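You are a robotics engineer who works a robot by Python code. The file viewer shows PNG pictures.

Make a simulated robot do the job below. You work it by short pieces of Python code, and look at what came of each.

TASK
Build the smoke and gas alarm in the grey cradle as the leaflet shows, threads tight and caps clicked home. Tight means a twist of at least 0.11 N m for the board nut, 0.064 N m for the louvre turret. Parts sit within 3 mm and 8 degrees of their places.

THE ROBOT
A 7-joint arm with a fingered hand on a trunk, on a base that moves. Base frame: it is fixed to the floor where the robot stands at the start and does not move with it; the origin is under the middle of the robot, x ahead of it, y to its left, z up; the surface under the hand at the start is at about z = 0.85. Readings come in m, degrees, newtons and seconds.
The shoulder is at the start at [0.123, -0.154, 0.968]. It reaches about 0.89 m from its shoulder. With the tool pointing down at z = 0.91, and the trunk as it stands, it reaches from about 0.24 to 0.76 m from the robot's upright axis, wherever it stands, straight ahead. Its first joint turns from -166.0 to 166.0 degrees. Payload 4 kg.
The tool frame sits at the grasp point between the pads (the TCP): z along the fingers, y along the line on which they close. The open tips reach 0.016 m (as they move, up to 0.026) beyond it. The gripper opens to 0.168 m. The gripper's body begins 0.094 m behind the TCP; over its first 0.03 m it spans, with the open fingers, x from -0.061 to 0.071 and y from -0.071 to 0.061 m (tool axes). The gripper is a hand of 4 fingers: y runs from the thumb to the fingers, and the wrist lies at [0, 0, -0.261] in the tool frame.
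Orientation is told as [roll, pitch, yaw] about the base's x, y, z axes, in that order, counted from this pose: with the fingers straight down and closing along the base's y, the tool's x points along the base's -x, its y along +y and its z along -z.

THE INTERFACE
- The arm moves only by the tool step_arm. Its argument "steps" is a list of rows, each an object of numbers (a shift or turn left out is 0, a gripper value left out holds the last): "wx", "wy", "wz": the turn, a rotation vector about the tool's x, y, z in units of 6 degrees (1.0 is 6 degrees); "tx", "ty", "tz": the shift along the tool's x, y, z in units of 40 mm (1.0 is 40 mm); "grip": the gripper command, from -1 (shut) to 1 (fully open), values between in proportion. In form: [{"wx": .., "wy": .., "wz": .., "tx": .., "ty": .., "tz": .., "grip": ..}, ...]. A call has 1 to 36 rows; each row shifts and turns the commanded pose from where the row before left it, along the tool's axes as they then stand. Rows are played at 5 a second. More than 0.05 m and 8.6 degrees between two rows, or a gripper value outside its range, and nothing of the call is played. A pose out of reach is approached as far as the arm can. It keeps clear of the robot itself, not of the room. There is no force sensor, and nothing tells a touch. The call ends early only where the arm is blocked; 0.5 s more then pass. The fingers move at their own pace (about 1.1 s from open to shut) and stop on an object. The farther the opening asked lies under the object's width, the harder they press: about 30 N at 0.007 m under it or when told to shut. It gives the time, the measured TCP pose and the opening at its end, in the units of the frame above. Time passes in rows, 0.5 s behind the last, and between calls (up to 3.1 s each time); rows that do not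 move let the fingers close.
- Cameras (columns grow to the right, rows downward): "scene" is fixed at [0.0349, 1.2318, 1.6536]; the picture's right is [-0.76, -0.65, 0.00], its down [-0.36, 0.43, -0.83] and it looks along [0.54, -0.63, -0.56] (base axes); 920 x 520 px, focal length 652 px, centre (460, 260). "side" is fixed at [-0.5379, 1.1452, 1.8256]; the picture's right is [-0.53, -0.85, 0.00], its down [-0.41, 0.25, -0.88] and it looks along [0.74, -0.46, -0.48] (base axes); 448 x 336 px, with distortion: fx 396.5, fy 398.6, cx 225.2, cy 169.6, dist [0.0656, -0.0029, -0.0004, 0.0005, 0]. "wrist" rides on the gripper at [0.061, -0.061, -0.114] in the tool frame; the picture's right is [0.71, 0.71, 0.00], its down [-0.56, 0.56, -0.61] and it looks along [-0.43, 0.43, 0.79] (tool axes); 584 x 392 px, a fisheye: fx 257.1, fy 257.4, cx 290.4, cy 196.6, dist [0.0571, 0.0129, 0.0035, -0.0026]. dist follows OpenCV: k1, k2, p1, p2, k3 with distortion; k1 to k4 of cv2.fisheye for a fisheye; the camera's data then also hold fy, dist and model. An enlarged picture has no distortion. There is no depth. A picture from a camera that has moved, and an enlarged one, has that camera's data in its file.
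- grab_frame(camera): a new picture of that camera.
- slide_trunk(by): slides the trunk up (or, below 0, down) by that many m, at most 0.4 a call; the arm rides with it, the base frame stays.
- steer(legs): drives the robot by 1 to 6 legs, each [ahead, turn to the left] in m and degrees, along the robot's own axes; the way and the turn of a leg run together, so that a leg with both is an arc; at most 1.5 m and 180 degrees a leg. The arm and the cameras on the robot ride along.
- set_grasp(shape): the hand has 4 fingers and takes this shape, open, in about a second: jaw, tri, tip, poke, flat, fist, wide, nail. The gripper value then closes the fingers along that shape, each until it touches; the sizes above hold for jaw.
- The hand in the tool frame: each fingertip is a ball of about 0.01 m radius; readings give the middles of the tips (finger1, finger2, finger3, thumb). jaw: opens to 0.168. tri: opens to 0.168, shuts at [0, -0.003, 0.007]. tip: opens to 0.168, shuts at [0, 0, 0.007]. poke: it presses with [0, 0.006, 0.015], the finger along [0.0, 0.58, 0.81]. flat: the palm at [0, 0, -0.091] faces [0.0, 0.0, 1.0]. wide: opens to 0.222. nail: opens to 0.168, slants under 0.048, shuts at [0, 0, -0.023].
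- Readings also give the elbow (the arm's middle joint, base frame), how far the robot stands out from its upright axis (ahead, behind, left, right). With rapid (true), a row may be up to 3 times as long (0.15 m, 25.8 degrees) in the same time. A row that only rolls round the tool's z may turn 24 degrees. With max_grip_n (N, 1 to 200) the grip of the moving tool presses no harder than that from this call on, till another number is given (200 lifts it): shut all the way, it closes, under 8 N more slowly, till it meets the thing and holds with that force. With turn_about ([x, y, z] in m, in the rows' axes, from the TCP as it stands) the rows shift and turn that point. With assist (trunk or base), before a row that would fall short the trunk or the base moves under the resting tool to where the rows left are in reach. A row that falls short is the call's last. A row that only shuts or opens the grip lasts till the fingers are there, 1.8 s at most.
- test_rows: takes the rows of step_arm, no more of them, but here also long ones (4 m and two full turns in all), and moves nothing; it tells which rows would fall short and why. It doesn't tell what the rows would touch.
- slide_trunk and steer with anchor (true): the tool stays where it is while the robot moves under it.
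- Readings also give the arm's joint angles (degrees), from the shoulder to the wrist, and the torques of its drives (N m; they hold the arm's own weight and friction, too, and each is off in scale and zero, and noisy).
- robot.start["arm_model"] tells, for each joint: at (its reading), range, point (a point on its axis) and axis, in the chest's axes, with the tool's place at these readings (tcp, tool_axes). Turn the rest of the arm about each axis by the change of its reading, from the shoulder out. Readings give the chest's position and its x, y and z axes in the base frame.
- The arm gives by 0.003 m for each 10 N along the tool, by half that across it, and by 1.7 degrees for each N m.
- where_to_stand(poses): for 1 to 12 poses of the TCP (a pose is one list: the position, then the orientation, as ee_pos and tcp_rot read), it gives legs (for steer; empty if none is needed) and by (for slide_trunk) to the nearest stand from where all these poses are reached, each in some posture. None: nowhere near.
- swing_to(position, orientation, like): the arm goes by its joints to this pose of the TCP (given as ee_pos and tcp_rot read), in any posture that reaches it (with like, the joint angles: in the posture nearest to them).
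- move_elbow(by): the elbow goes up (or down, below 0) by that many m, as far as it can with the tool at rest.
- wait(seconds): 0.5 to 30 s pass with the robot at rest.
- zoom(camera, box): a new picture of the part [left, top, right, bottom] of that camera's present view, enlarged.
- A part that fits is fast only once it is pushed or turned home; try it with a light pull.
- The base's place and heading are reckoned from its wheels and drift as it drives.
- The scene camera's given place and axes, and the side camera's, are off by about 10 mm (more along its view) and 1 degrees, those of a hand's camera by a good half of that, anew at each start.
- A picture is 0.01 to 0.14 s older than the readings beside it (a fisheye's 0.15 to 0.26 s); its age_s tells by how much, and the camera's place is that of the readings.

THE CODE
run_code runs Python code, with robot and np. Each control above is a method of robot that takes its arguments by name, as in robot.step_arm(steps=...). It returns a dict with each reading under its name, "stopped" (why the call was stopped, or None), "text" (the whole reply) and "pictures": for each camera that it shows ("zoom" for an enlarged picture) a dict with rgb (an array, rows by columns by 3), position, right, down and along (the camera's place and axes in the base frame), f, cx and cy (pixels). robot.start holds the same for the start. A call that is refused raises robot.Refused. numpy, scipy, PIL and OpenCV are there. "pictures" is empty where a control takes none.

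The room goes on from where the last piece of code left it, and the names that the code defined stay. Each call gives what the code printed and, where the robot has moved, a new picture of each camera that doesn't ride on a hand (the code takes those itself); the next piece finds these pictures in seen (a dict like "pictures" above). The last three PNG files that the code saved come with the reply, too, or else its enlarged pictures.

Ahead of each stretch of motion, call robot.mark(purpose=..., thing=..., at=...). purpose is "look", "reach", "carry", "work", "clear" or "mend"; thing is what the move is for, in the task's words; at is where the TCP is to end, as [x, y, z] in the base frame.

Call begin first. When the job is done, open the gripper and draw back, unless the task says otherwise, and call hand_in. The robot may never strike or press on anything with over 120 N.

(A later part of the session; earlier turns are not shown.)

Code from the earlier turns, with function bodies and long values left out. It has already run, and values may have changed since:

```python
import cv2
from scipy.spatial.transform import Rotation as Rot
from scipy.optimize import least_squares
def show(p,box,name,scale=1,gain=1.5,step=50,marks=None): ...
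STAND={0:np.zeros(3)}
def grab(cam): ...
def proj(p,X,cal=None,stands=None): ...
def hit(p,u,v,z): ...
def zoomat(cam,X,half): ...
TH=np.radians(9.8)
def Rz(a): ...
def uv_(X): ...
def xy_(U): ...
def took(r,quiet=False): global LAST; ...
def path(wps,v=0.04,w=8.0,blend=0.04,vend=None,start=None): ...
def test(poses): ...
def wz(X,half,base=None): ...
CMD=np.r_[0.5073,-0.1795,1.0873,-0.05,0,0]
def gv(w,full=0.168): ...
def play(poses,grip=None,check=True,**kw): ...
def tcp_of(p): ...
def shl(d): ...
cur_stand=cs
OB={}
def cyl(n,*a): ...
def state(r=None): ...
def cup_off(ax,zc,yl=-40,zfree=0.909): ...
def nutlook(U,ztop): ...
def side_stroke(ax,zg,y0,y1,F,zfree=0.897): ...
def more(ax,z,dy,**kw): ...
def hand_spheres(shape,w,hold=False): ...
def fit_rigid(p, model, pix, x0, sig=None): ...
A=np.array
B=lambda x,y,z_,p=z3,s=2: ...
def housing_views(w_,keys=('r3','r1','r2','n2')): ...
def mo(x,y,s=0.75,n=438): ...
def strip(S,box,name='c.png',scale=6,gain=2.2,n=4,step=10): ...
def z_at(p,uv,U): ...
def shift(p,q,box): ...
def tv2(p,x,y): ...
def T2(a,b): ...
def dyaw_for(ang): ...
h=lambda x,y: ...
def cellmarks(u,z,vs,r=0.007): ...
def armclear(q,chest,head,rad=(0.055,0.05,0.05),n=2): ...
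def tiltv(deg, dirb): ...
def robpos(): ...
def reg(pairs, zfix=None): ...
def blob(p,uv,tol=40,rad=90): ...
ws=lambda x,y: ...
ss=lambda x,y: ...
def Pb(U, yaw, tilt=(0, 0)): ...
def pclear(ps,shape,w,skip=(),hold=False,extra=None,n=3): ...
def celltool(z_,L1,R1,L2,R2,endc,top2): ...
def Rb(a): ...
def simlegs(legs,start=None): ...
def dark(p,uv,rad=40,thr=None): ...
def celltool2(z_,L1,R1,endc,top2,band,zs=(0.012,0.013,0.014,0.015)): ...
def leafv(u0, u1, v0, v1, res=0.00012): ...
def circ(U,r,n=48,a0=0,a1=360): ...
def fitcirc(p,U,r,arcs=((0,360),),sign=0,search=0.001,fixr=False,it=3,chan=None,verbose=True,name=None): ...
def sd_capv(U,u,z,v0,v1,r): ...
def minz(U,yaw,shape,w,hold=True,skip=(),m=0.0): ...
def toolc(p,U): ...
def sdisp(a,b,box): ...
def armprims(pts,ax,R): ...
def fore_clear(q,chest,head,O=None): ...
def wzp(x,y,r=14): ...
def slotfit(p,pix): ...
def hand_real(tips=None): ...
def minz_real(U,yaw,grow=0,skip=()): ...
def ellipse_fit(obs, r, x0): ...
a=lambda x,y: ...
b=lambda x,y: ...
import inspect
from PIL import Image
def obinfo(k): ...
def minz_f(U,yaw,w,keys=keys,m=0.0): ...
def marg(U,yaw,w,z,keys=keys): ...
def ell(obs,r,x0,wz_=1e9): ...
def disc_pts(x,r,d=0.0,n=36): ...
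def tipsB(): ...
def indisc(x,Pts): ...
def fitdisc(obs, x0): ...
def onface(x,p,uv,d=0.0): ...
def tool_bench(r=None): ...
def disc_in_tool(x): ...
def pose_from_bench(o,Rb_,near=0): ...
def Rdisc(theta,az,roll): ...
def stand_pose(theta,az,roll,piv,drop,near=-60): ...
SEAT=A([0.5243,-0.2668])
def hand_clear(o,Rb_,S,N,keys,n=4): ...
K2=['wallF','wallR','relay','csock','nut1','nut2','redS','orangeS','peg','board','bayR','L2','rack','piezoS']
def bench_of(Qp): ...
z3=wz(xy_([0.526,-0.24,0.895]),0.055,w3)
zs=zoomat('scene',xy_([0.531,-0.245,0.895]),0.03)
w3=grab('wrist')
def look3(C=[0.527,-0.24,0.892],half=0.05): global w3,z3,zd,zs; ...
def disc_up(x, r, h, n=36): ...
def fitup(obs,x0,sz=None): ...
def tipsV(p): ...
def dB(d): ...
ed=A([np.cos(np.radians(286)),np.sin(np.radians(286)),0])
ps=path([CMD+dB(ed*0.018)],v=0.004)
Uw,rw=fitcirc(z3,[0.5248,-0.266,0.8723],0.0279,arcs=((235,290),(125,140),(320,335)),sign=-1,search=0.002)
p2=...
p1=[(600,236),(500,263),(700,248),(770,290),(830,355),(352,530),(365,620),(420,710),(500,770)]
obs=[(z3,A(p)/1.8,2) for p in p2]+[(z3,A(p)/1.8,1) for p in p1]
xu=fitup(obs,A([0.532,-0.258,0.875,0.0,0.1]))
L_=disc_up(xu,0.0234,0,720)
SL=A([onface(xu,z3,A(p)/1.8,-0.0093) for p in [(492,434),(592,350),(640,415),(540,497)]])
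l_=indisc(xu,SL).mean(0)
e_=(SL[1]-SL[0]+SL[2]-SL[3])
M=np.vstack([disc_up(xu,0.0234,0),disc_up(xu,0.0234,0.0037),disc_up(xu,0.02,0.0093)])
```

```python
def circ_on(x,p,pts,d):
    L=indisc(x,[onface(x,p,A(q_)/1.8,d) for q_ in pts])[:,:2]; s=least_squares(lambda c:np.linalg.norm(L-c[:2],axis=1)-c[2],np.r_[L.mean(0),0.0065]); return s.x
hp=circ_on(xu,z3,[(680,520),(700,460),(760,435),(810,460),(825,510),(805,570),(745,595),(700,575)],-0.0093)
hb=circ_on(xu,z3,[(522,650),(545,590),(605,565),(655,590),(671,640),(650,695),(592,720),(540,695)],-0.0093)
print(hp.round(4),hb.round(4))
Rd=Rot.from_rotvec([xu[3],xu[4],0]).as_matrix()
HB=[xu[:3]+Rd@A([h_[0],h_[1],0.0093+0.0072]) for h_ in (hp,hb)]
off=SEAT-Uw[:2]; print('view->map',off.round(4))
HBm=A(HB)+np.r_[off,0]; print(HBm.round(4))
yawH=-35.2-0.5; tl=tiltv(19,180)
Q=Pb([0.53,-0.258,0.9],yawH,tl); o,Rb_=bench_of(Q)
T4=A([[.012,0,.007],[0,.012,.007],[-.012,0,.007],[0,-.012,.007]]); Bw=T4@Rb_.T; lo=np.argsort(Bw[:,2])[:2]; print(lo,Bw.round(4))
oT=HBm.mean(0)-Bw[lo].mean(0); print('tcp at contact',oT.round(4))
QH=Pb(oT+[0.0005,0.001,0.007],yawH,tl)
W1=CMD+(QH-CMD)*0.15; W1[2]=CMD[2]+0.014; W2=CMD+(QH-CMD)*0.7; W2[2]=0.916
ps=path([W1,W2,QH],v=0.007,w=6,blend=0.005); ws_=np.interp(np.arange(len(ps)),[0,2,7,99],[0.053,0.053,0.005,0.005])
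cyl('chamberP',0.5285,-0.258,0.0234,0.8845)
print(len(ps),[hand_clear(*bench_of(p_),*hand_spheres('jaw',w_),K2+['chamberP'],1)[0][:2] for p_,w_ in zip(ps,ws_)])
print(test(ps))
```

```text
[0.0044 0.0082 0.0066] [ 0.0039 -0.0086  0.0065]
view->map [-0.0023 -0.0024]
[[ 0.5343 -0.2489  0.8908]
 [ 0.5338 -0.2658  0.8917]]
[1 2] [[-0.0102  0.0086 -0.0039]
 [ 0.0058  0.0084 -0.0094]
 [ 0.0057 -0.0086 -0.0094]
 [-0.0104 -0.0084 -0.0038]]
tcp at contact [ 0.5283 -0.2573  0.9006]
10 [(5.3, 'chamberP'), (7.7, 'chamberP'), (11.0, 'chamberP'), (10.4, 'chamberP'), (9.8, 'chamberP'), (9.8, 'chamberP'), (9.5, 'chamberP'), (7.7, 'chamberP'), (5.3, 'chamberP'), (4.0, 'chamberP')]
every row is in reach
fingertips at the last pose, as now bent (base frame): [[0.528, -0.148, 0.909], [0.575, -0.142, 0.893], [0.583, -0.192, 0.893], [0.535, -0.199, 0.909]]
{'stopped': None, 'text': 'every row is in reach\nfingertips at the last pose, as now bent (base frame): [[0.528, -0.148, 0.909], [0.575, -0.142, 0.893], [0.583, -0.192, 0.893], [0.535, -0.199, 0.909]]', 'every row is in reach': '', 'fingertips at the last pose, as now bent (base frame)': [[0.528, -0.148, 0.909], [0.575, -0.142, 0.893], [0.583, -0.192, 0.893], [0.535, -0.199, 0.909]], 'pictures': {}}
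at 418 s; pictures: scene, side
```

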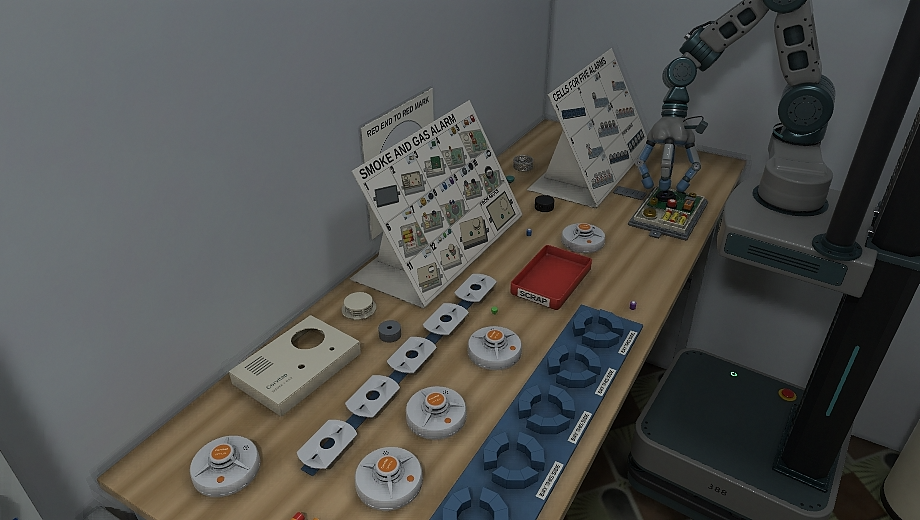

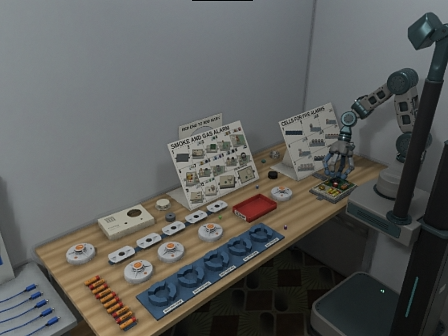

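```python
robot.mark(purpose='mend',thing='chamber base',at=[float(x) for x in Pb(oT,yawH,tl)[:3]])
r=play(ps,grip=[gv(w_) for w_ in ws_],max_grip_n=200); state()
look3([0.524,-0.26,0.88],0.05)
print(uv_(tcp_of(z3)[0]).round(4)); print(tipsV(z3).round(4))
Uw,rw=fitcirc(z3,[0.5248,-0.266,0.8723],0.0279,arcs=((150,230),),sign=-1,search=0.003,fixr=True)
```

```text
t 420.4 stopped None ee [0.5571, -0.1694, 0.9064] [-13.8, 13.1, -38.5] w 0.0058 
 q [60.3, -90.2, 15.8, 123.5, -15.6, 56.8, -5.3] tau [0.58, -0.31, -9.46, -3.7, -0.4, 0.33, 0.0] chest [0.2385, -0.2317, 1.1019]
 meas-cmd mm [-0.4  0.3 -1.2] deg [-0.23  0.02 -0.06]
tips [[12.7, 0.5, 6.6], [-0.5, 13.0, 6.9], [-13.0, 0.0, 6.9], [0.1, -13.0, 6.8]]
[ 0.5274 -0.2565  0.9066]
[[ 0.5172 -0.247   0.9031]
 [ 0.5343 -0.2478  0.8969]
 [ 0.5337 -0.2658  0.8971]
 [ 0.5163 -0.2655  0.9032]]
c [ 0.52495 -0.26589  0.8723 ] D mm 55.8 med res 0.003 inl 1.0
at 420 s; pictures: scene, side, a.png, b.png
```

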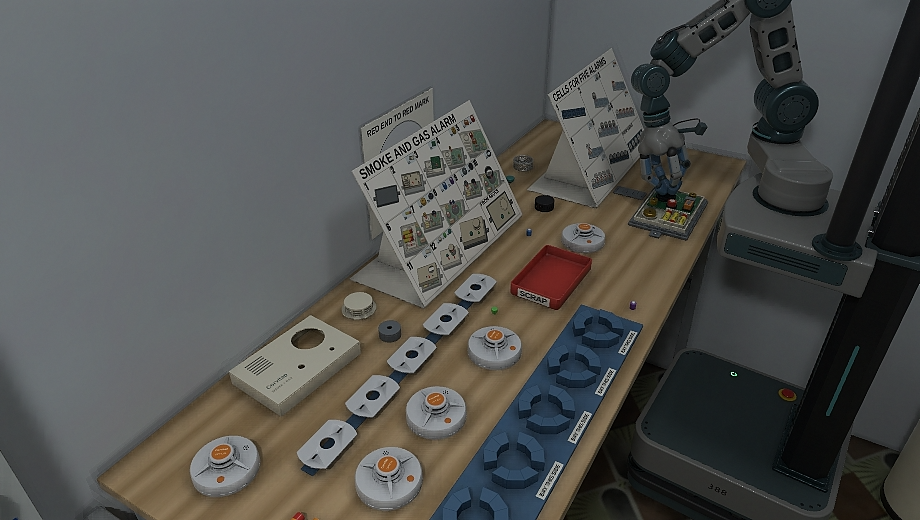

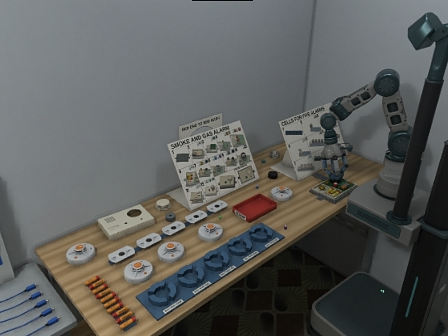

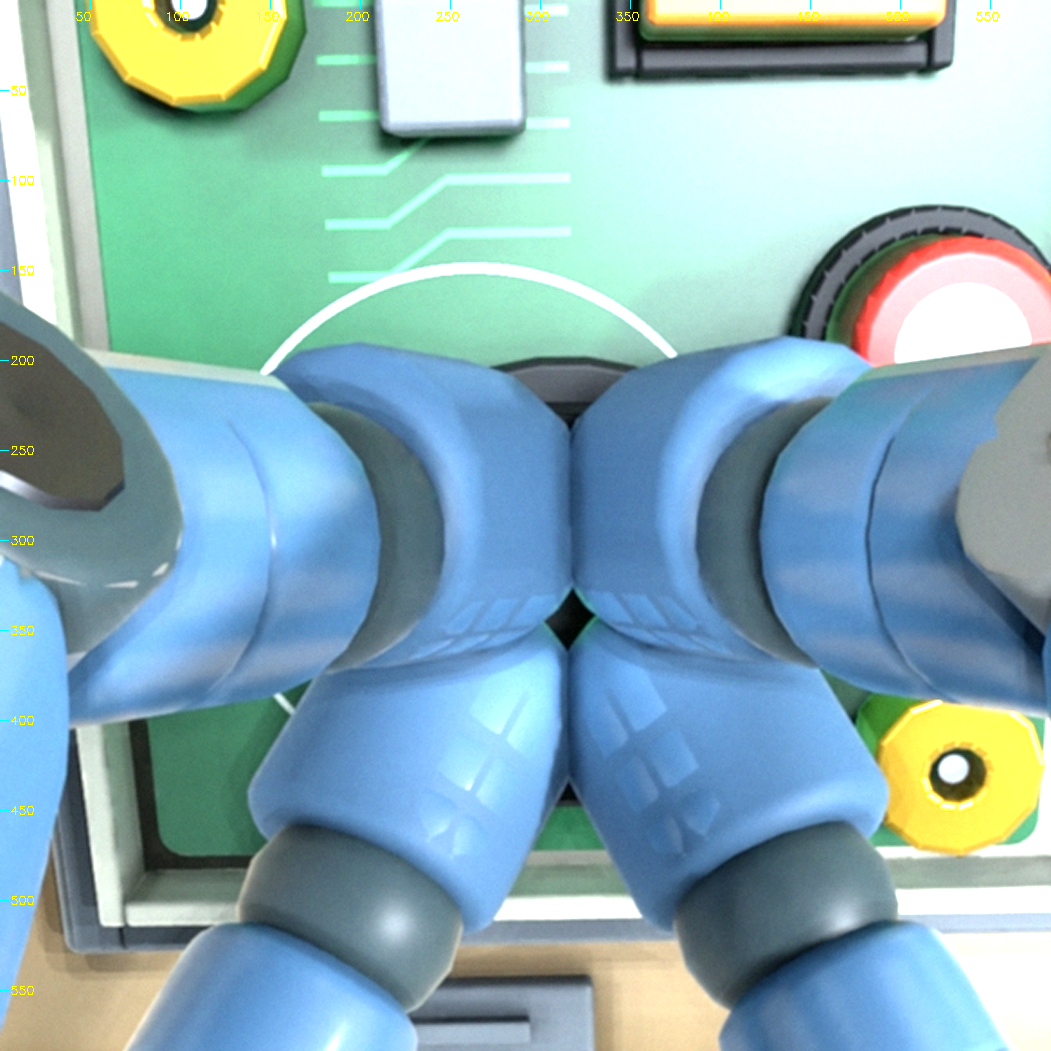

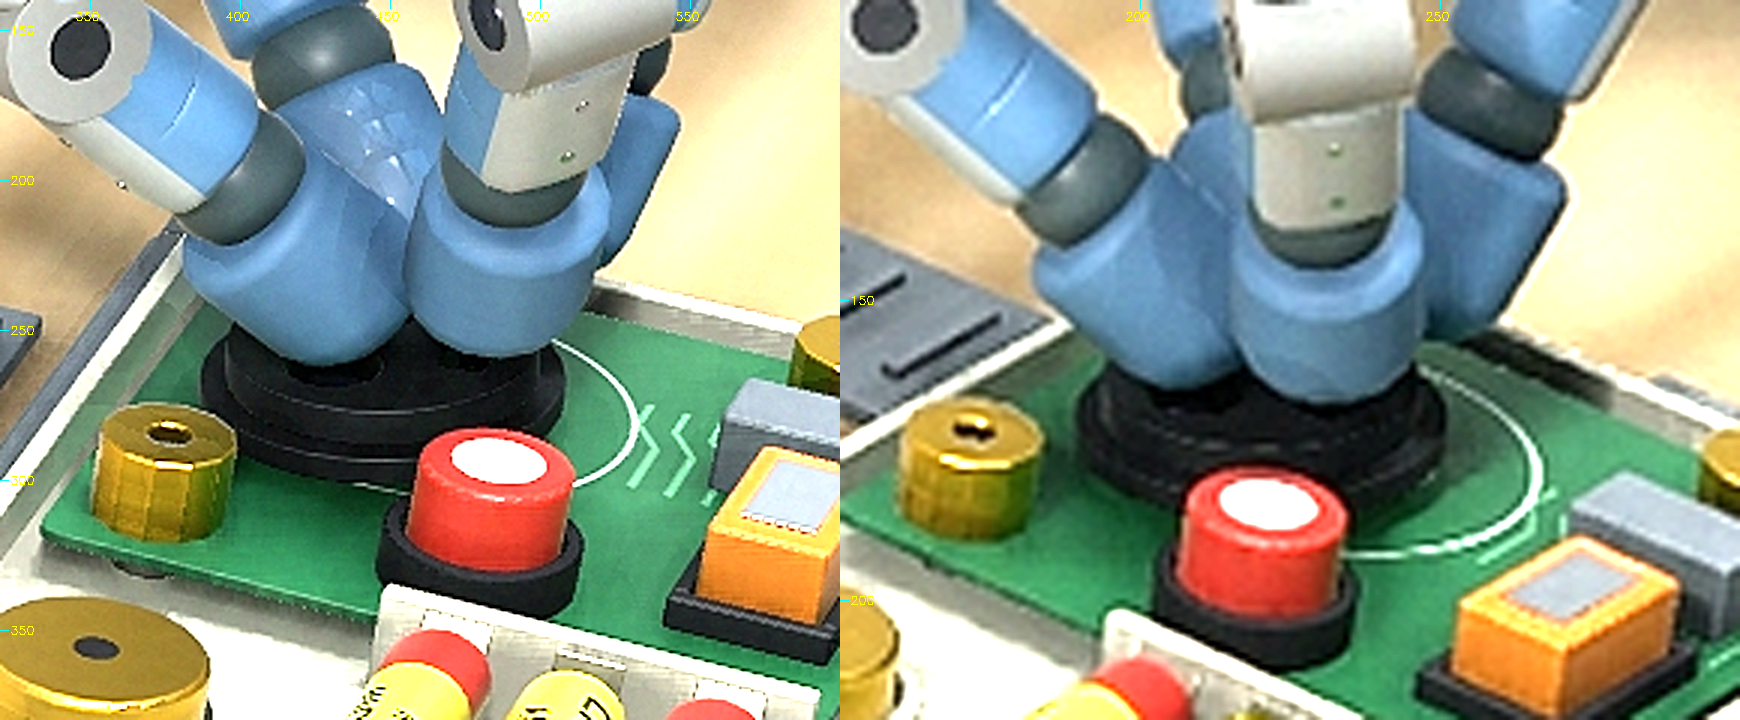

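```python
C0=CMD.copy(); d0=A([0.0007,0.0003,-0.0068]); d1=A([-0.0038,-0.0096,0.0])
ps=[C0+dB(d0*f_) for f_ in (0.45,0.8,1,1)]+[C0+dB(d0+d1*A([fu,fv,1])) for fu,fv in ((0.1,0.15),(0.3,0.4),(0.5,0.65),(0.7,0.88),(0.9,1),(1,1))]
robot.mark(purpose='mend',thing='chamber base',at=[float(x) for x in ps[-1][:3]])
r=play(ps,max_grip_n=200); state()
look3([0.524,-0.26,0.88],0.05)
print(uv_(tcp_of(z3)[0]).round(4)); print(tipsV(z3).round(4))
Uw,rw=fitcirc(z3,[0.5248,-0.266,0.8723],0.0279,arcs=((160,200),),sign=-1,search=0.003,fixr=True)
```

```text
t 423.0 stopped None ee [0.5562, -0.1806, 0.9011] [-13.7, 13.0, -38.1] w 0.0049 
 q [61.3, -90.1, 15.9, 124.8, -14.4, 55.5, -7.9] tau [0.03, -0.16, -8.83, -3.98, -0.42, 0.43, 0.01] chest [0.2386, -0.2315, 1.1019]
 meas-cmd mm [ 0.3 -1.2  0.3] deg [ 0.14 -0.09 -0.22]
tips [[12.7, 0.5, 6.6], [-0.5, 13.0, 6.9], [-13.0, 0.0, 6.9], [0.1, -13.0, 6.8]]
[ 0.5257 -0.2666  0.9014]
[[ 0.5154 -0.2572  0.8979]
 [ 0.5325 -0.2578  0.8917]
 [ 0.5321 -0.2758  0.8919]
 [ 0.5146 -0.2756  0.898 ]]
c [ 0.52609 -0.26622  0.8723 ] D mm 55.8 med res 0.005 inl 1.0
at 423 s; pictures: scene, side, a.png, b.png
```

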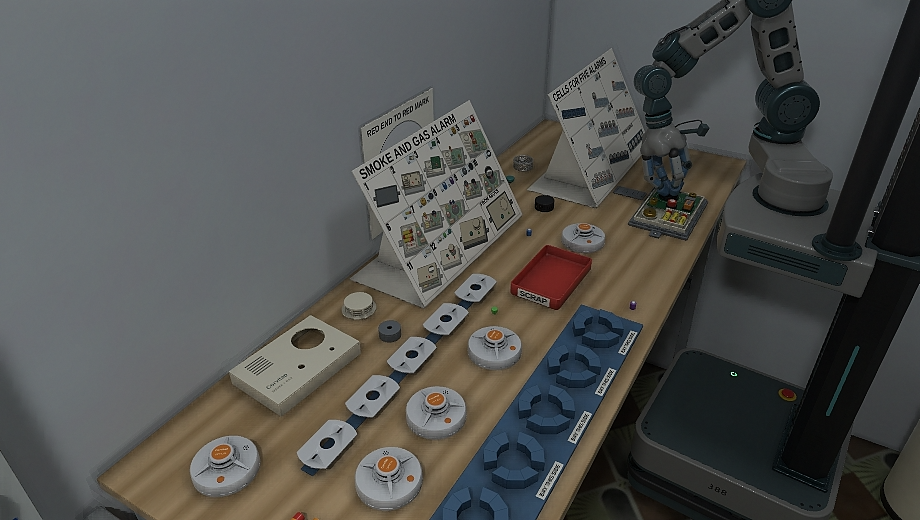

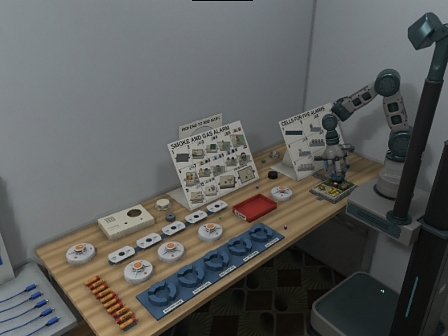

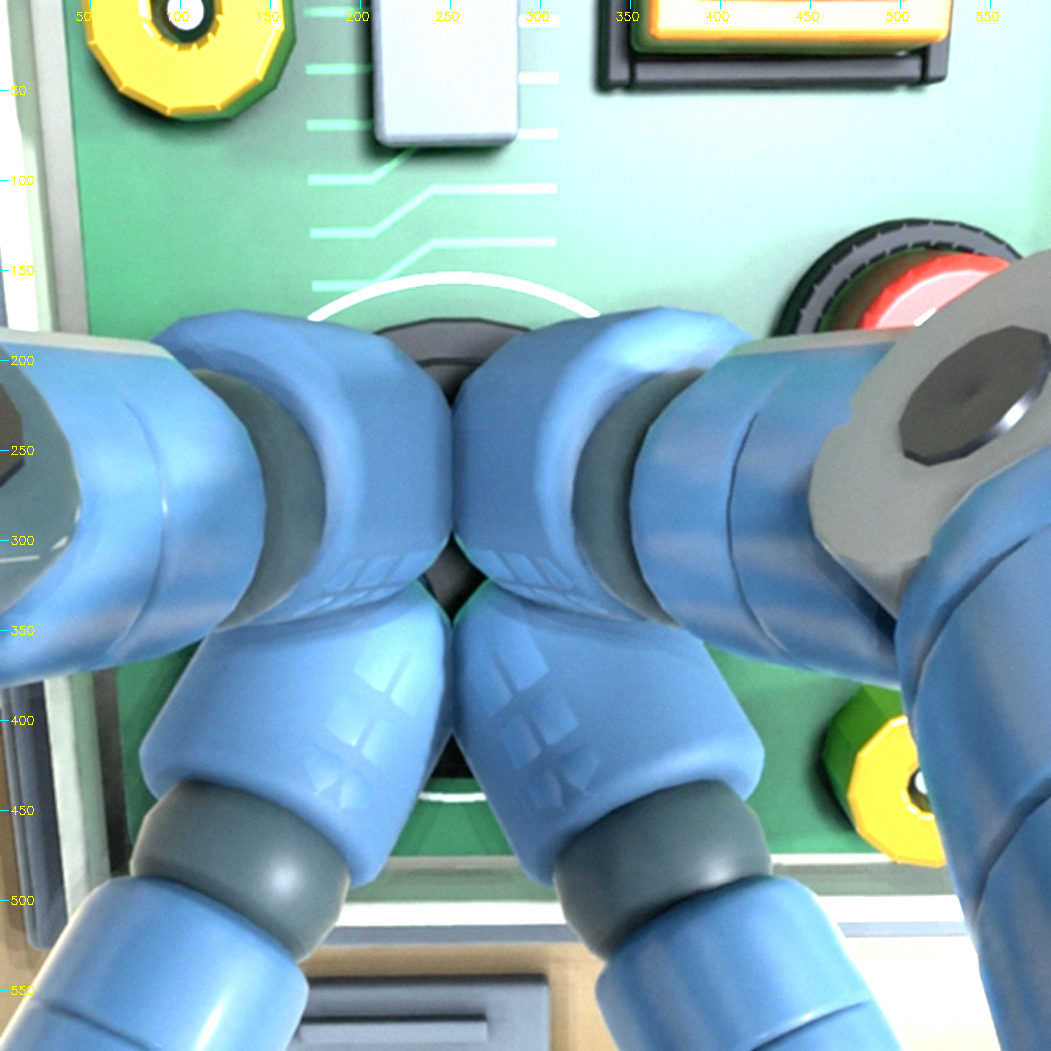

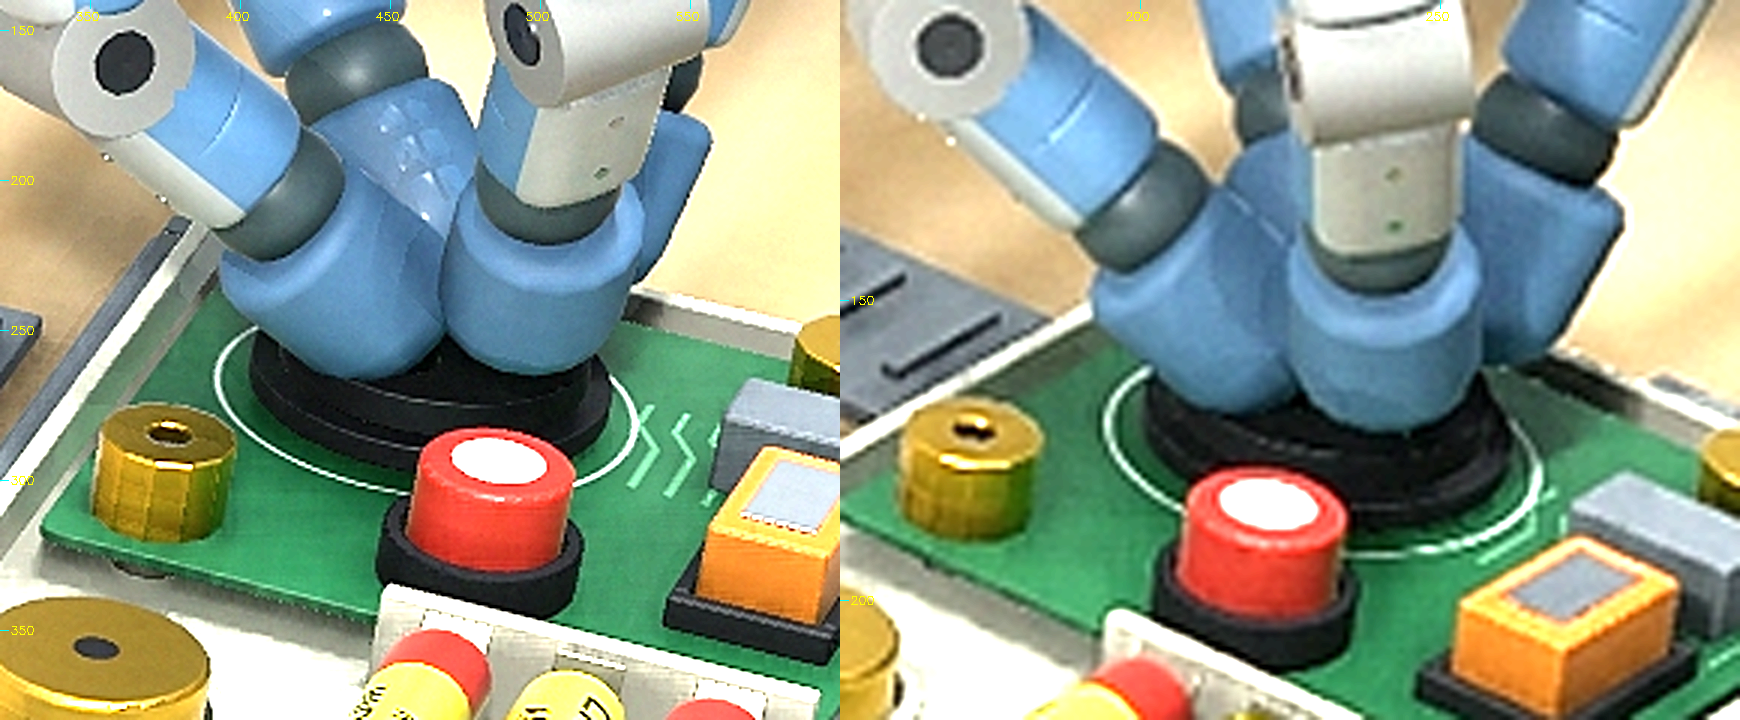

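```python
def overlay_up(p,x,name,box,scale,gain=3.5,extra=None):
    M=np.vstack([disc_up(x,0.0234,0),disc_up(x,0.0234,0.0037),disc_up(x,0.02,0.0093)])
    return show(p,box,name,scale=scale,gain=gain,marks=proj(p,M@Rz(TH).T))
Us,rs=fitcirc(zs,[0.5243,-0.2668,0.8723],0.0274,arcs=((-20,75),(150,200)),sign=1,search=0.002,it=2,fixr=True)
Us,rs=fitcirc(zs,Us,0.0279,arcs=((-20,95),(150,205)),sign=-1,search=0.0012,fixr=True)
x0=A([Us[0],Us[1],0.8723,0,0])
i1=overlay_up(zs,x0,None,[380,230,545,320],7,5); i0=show(zs,[380,230,545,320],None,scale=7,gain=5)
Image.fromarray(np.vstack([i0,i1])).save('b.png')
z4=wz(xy_([0.502,-0.2662,0.876]),0.012,w3); overlay_up(z4,A([Uw[0],Uw[1],0.8723,0,0]),'a.png',[0,0,2000,2000],1.3,3)
for nm,(x_,y_),zz_ in [('near bottom',(455,318),0.8723),('near flange top',(455,329),0.876),('boss top',(455,392),0.8816),('far',(455,777),0.876),('far',(455,777),0.8816)]:
    print(nm,(uv_(hit(z3,x_/1.8,y_/1.8,zz_))[:2]-Uw[:2]).round(4))
```

```text
c [ 0.52477 -0.26565  0.8723 ] D mm 54.8 med res 0.074 inl 0.76
c [ 0.52478 -0.26541  0.8723 ] D mm 55.8 med res 0.112 inl 0.71
near bottom [-0.0236  0.0001]
near flange top [-0.0228  0.0001]
boss top [-0.0175  0.0001]
far [ 0.024  -0.0002]
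far [ 0.0218 -0.0002]
at 423 s; pictures: b.png, a.png
```

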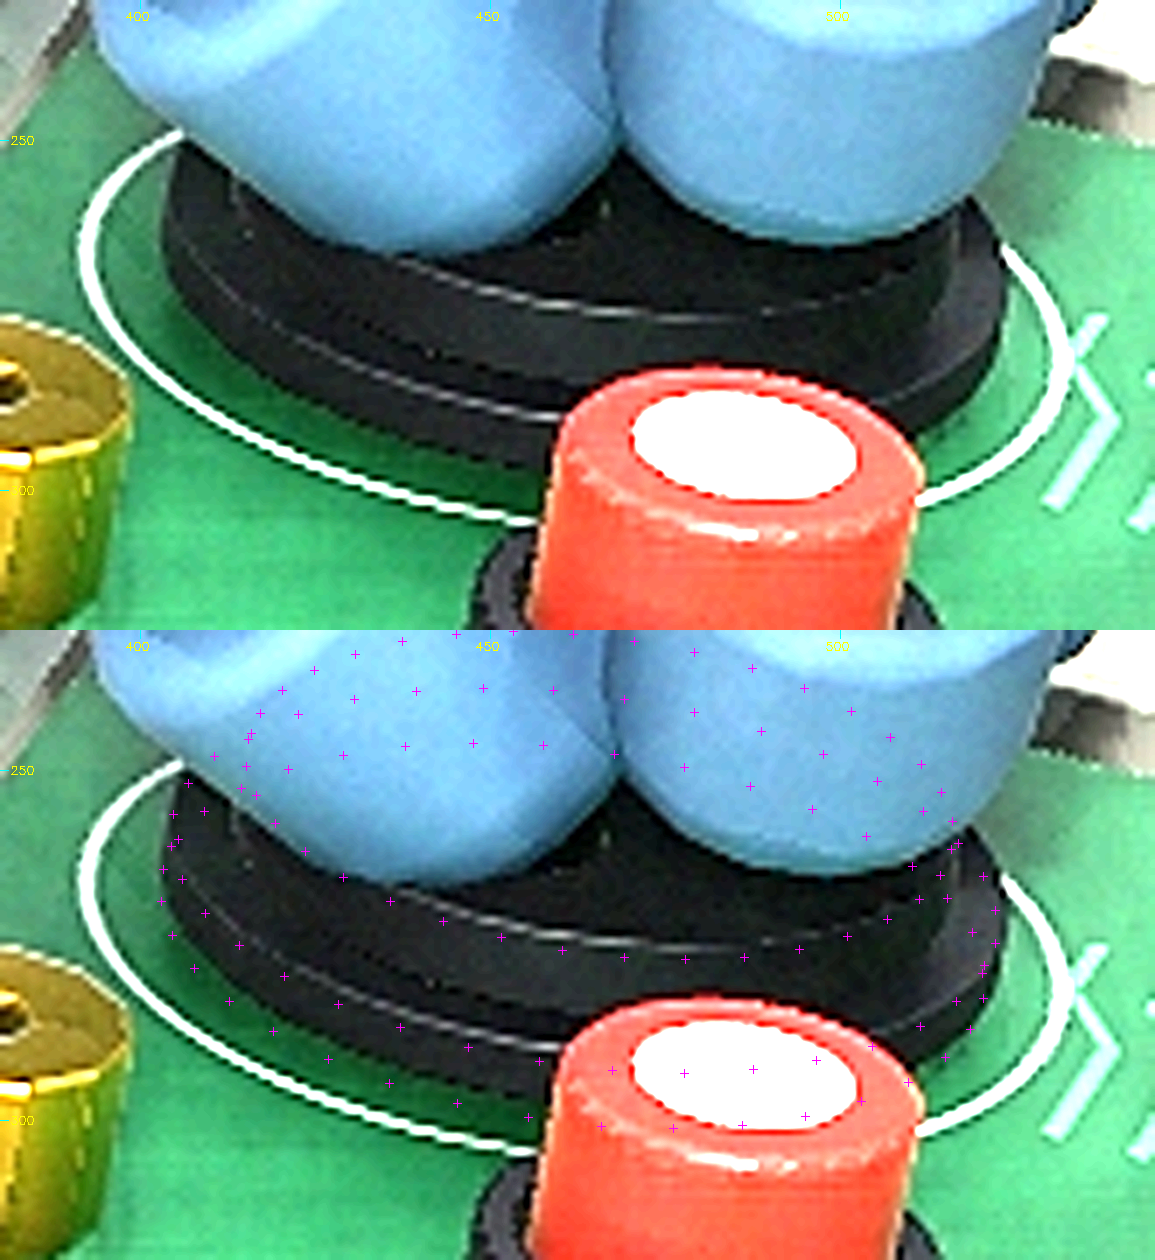

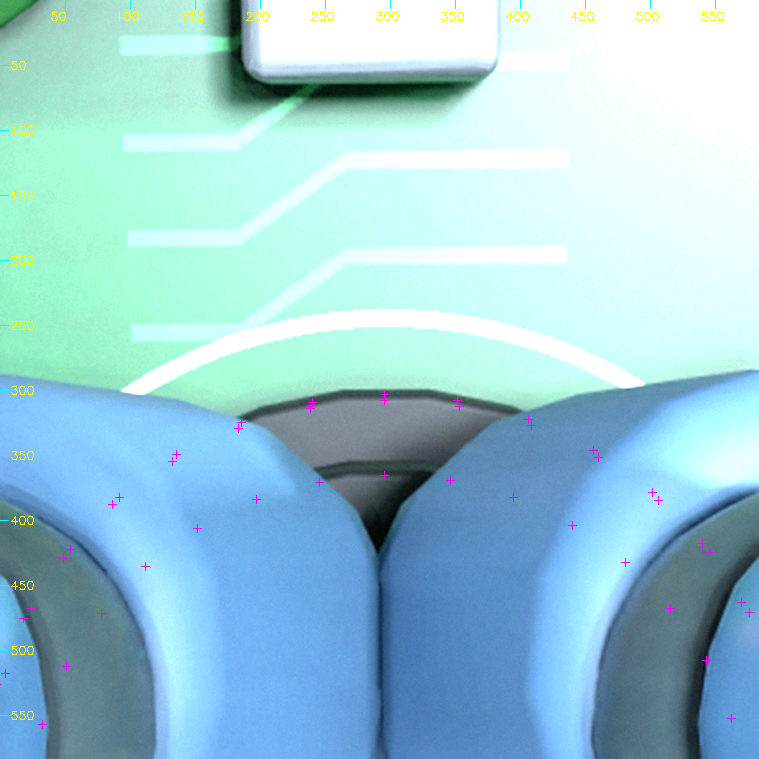

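```python
def about(Q0,pt_tool,yaw,tilt_w,d):
    # new pose with given world yaw/tilt, such that the tool point moves by bench vector d
    o,Rb_=bench_of(Q0); p_=o+Rb_@pt_tool+A(d); Q1=Pb(o,yaw,tilt_w); _,R1=bench_of(Q1); return Pb(p_-R1@pt_tool,yaw,tilt_w)
mid=A([-0.0065,0.0065,0.0069]); C0=CMD.copy()
ps=[about(C0,mid,yawH,tiltv(t_,180),[du,0.0002,dz_]) for t_,du,dz_ in [(16,-0.0005,-0.0003),(12,-0.001,-0.001),(8.5,-0.0013,-0.002),(8,-0.0013,-0.0035),(8,-0.0013,-0.005),(8,-0.0013,-0.0065),(8,-0.0013,-0.008),(8,-0.0013,-0.0085)]]
robot.mark(purpose='work',thing='chamber base',at=[float(x) for x in ps[-1][:3]])
r=play(ps,max_grip_n=200); state()
zs=zoomat('scene',xy_([0.524,-0.26,0.88]),0.03)
i1=overlay_up(zs,x0,None,[380,230,545,320],7,5); i0=show(zs,[380,230,545,320],None,scale=7,gain=5)
Image.fromarray(np.vstack([i0,i1])).save('b.png')
```

```text
t 425.1 stopped None ee [0.5535, -0.1796, 0.8957] [-5.7, 5.3, -36.8] w 0.0059 
 q [63.7, -99.7, 8.1, 133.6, -5.8, 44.9, -7.7] tau [-0.38, -0.24, -3.74, -2.25, 0.18, -1.02, 0.01] chest [0.2372, -0.2306, 1.1008]
 meas-cmd mm [0.6 0.  4.8] deg [ 0.14 -0.18 -0.26]
tips [[12.7, 0.5, 6.6], [0.0, 11.7, 7.0], [-13.0, 0.0, 6.9], [-0.4, -11.5, 6.9]]
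at 425 s; pictures: scene, side, b.png
```

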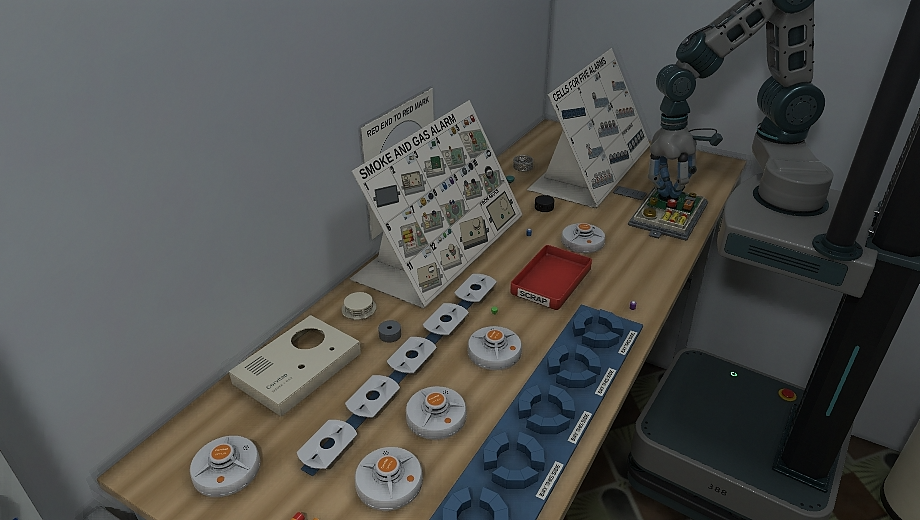

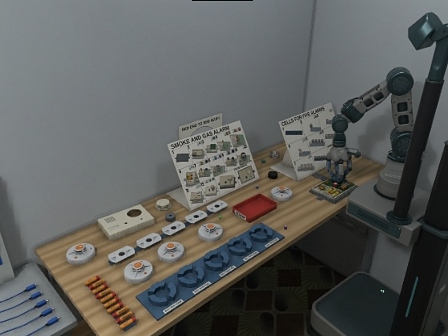

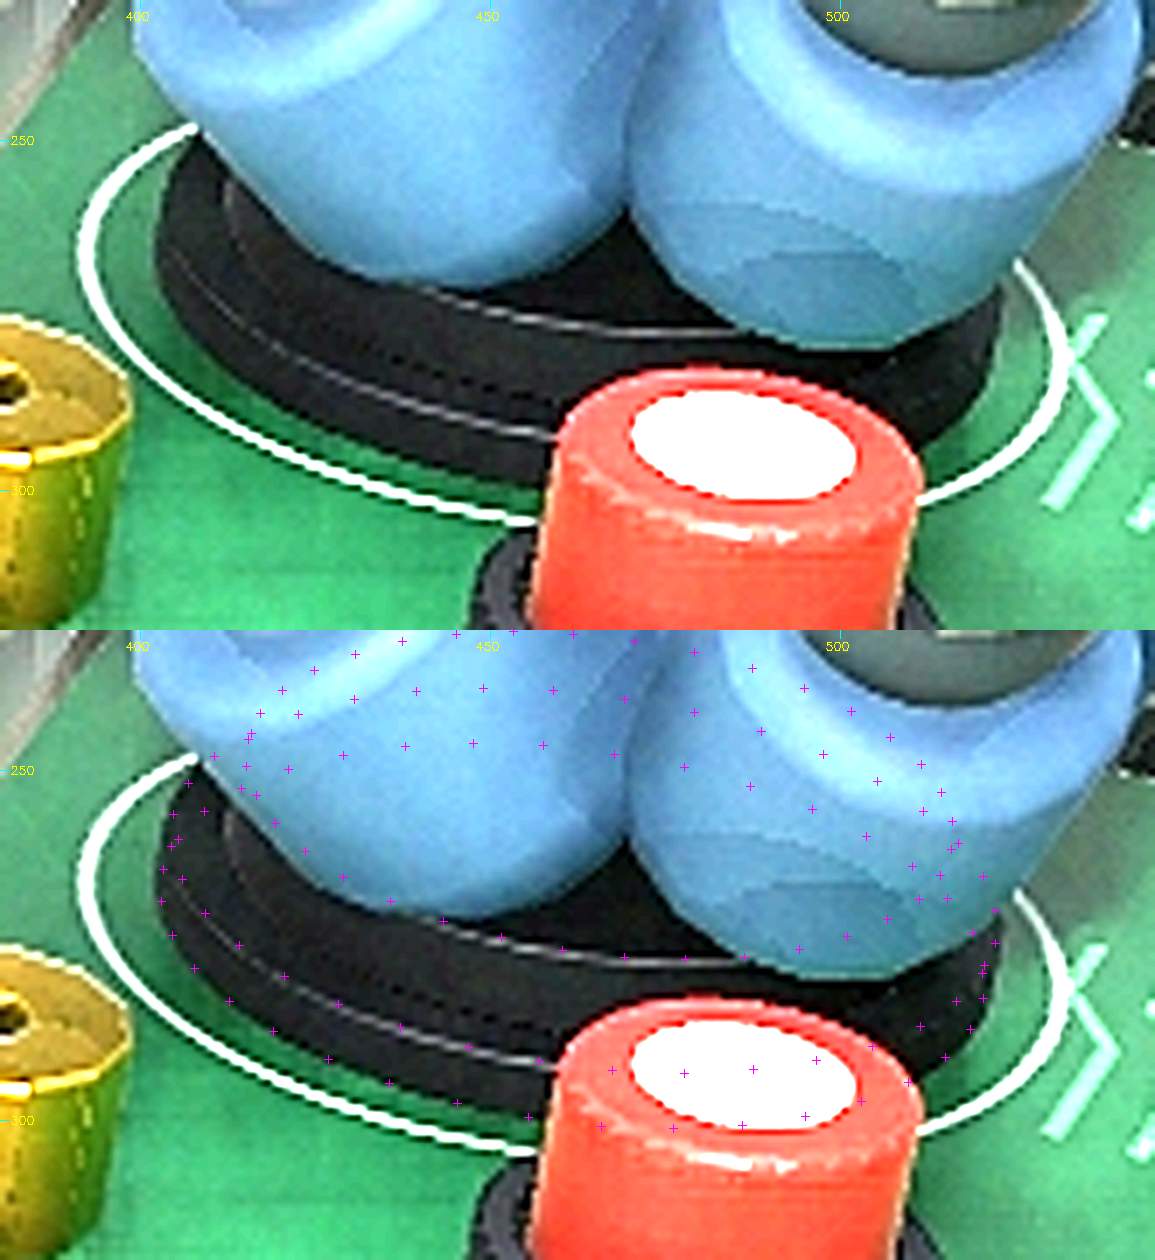

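```python
OB.pop('chamberP',None); OB.pop('peg',None)
cyl('flange',0.5243,-0.2668,0.024,0.876); cyl('boss',0.5243,-0.2668,0.020,0.8816)
ims=[]
for U_ in ([0.466,0.173,0.859],[0.758,0.035,0.859]):
    for cam in ('scene','side'):
        z_=zoomat(cam,xy_(U_),0.02); q_=proj(z_,xy_(U_)); s_=45 if cam=='scene' else 18
        ims.append(cv2.resize(show(z_,[q_[0]-s_,q_[1]-s_,q_[0]+s_,q_[1]+s_],None,scale=5 if cam=='scene' else 12,gain=2.2,step=0),(450,450)))
Image.fromarray(np.hstack(ims)).save('a.png')
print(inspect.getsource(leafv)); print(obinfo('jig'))
Image.fromarray(leafv(0,0.3,-0.05,0.39,0.0004)).save('b.png')
```

```text
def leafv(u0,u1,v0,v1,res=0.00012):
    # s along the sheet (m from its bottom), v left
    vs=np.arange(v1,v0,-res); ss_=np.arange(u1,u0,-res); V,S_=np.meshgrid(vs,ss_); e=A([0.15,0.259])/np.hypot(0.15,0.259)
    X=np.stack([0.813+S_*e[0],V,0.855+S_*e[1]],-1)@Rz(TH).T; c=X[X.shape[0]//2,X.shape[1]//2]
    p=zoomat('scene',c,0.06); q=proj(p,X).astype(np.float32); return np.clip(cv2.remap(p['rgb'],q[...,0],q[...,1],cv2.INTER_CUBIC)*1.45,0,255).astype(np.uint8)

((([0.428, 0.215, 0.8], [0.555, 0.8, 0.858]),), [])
at 425 s; pictures: a.png, b.png
```

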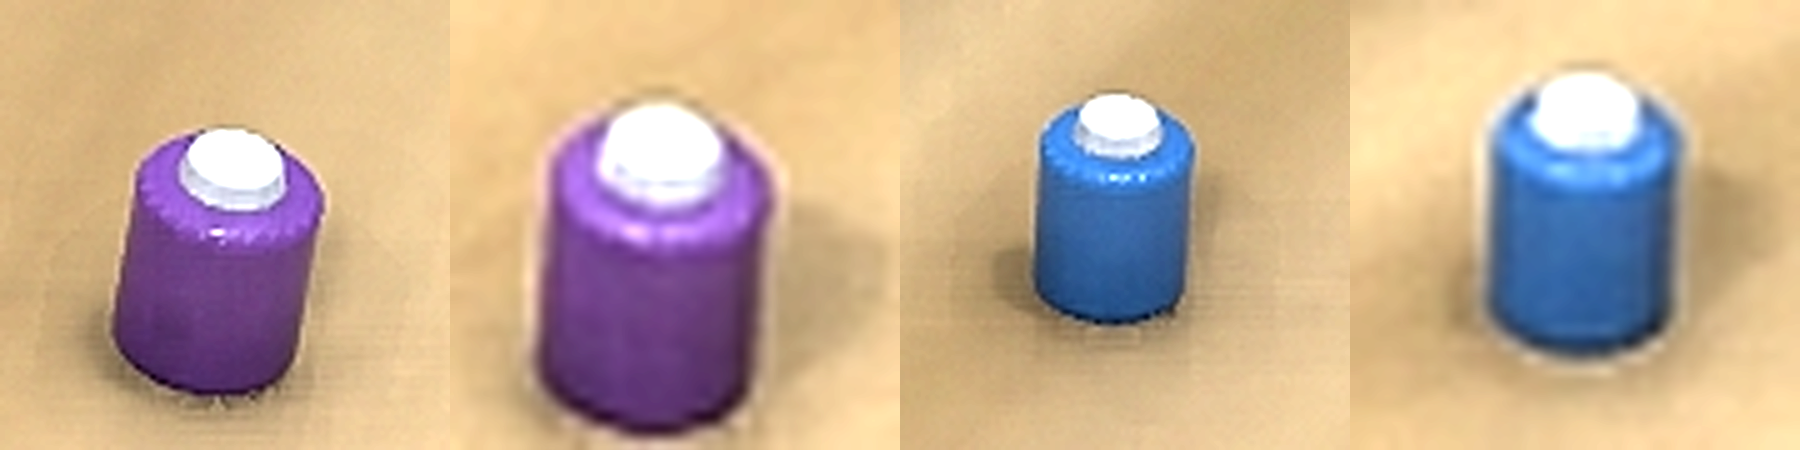

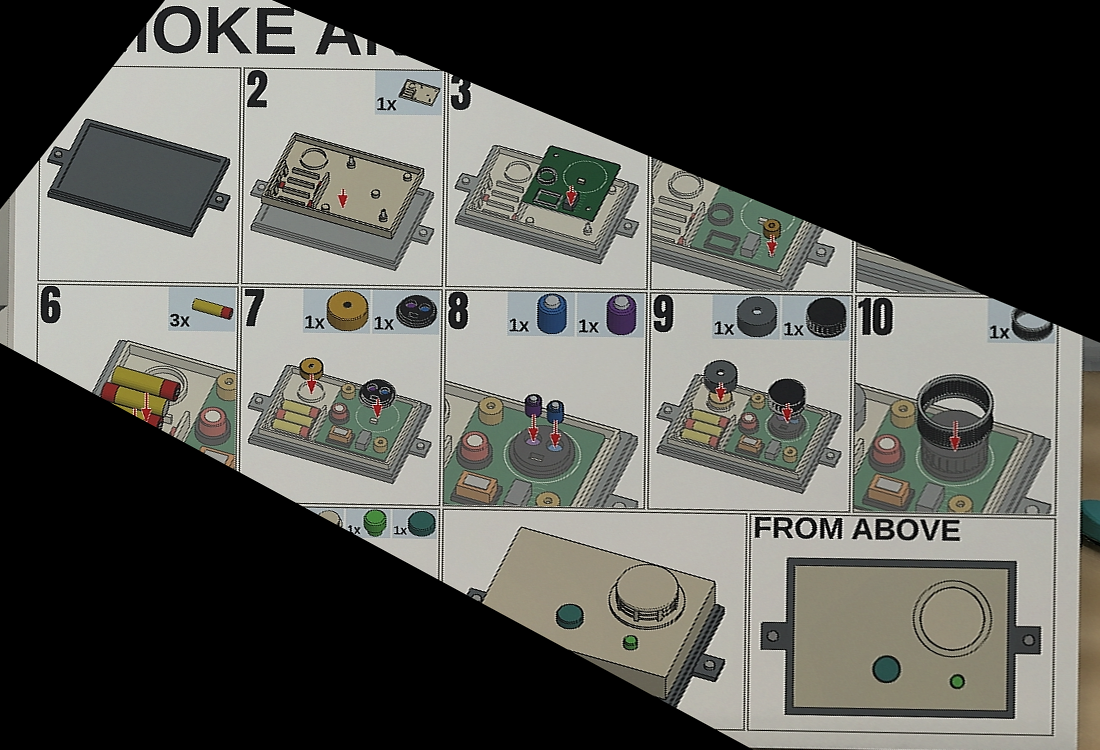

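```python
Q=Pb([0.5235,-0.262,0.93],-30)
robot.mark(purpose='clear',thing='chamber base',at=[float(x) for x in Q[:3]])
W1=CMD+A([0,0,0.012,0,0,0])
r=play(path([W1,Q],v=0.012,blend=0.004),max_grip_n=200)
r=took(robot.set_grasp(shape='tip')); state()
w3=grab('wrist'); z3=wz(xy_([0.5243,-0.2668,0.877]),0.036,w3)
Uw,rw=fitcirc(z3,[0.5243,-0.2668,0.8723],0.0279,arcs=((100,260),),sign=-1,search=0.003)
Ub,rb=fitcirc(z3,[Uw[0],Uw[1],0.8816],0.02,arcs=((110,250),),sign=0,search=0.001)
Uf,rf=fitcirc(z3,[Uw[0],Uw[1],0.876],0.0238,arcs=((-80,80),),sign=1,search=0.001)
show(z3,[0,0,2000,2000],'a.png',scale=1.8,gain=2.6)
zs=zoomat('scene',xy_([0.524,-0.26,0.88]),0.03)
i1=overlay_up(zs,x0,None,[380,200,545,320],6,5); i0=show(zs,[380,200,545,320],None,scale=6,gain=5)
Image.fromarray(np.hstack([i0,i1])).save('b.png')
```

```text
t 426.8 stopped None ee [0.5515, -0.1758, 0.9293] [0.0, -0.3, -31.2] w 0.0044 
 q [69.4, -111.1, 0.2, 134.3, 0.2, 45.4, -11.3] tau [-0.28, 0.02, -6.74, -4.81, 0.06, 0.07, 0.05] chest [0.2385, -0.2307, 1.1034]
 meas-cmd mm [-1.6  0.4 -0.7] deg [-0.22 -0.16 -0.26]
t 427.7 stopped None ee [0.5516, -0.1758, 0.9292] [0.0, -0.2, -31.2] w 0.1671 
 q [69.3, -111.0, 0.3, 134.3, 0.2, 45.5, -11.2] tau [0.2, -0.14, -6.74, -4.92, -0.01, 0.01, 0.01] chest [0.2386, -0.2307, 1.1034]
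tips [[114.5, -0.4, -4.7], [-0.2, 91.5, 8.4], [-113.4, 0.1, -5.2], [0.6, -92.8, 7.0]]
c [ 0.5256  -0.26521  0.8723 ] D mm 55.53 med res 0.001 inl 1.0
c [ 0.52546 -0.26508  0.8816 ] D mm 39.86 med res 0.042 inl 0.89
c [ 0.52535 -0.26533  0.876  ] D mm 47.8 med res 0.079 inl 0.76
at 428 s; pictures: scene, side, a.png, b.png
```

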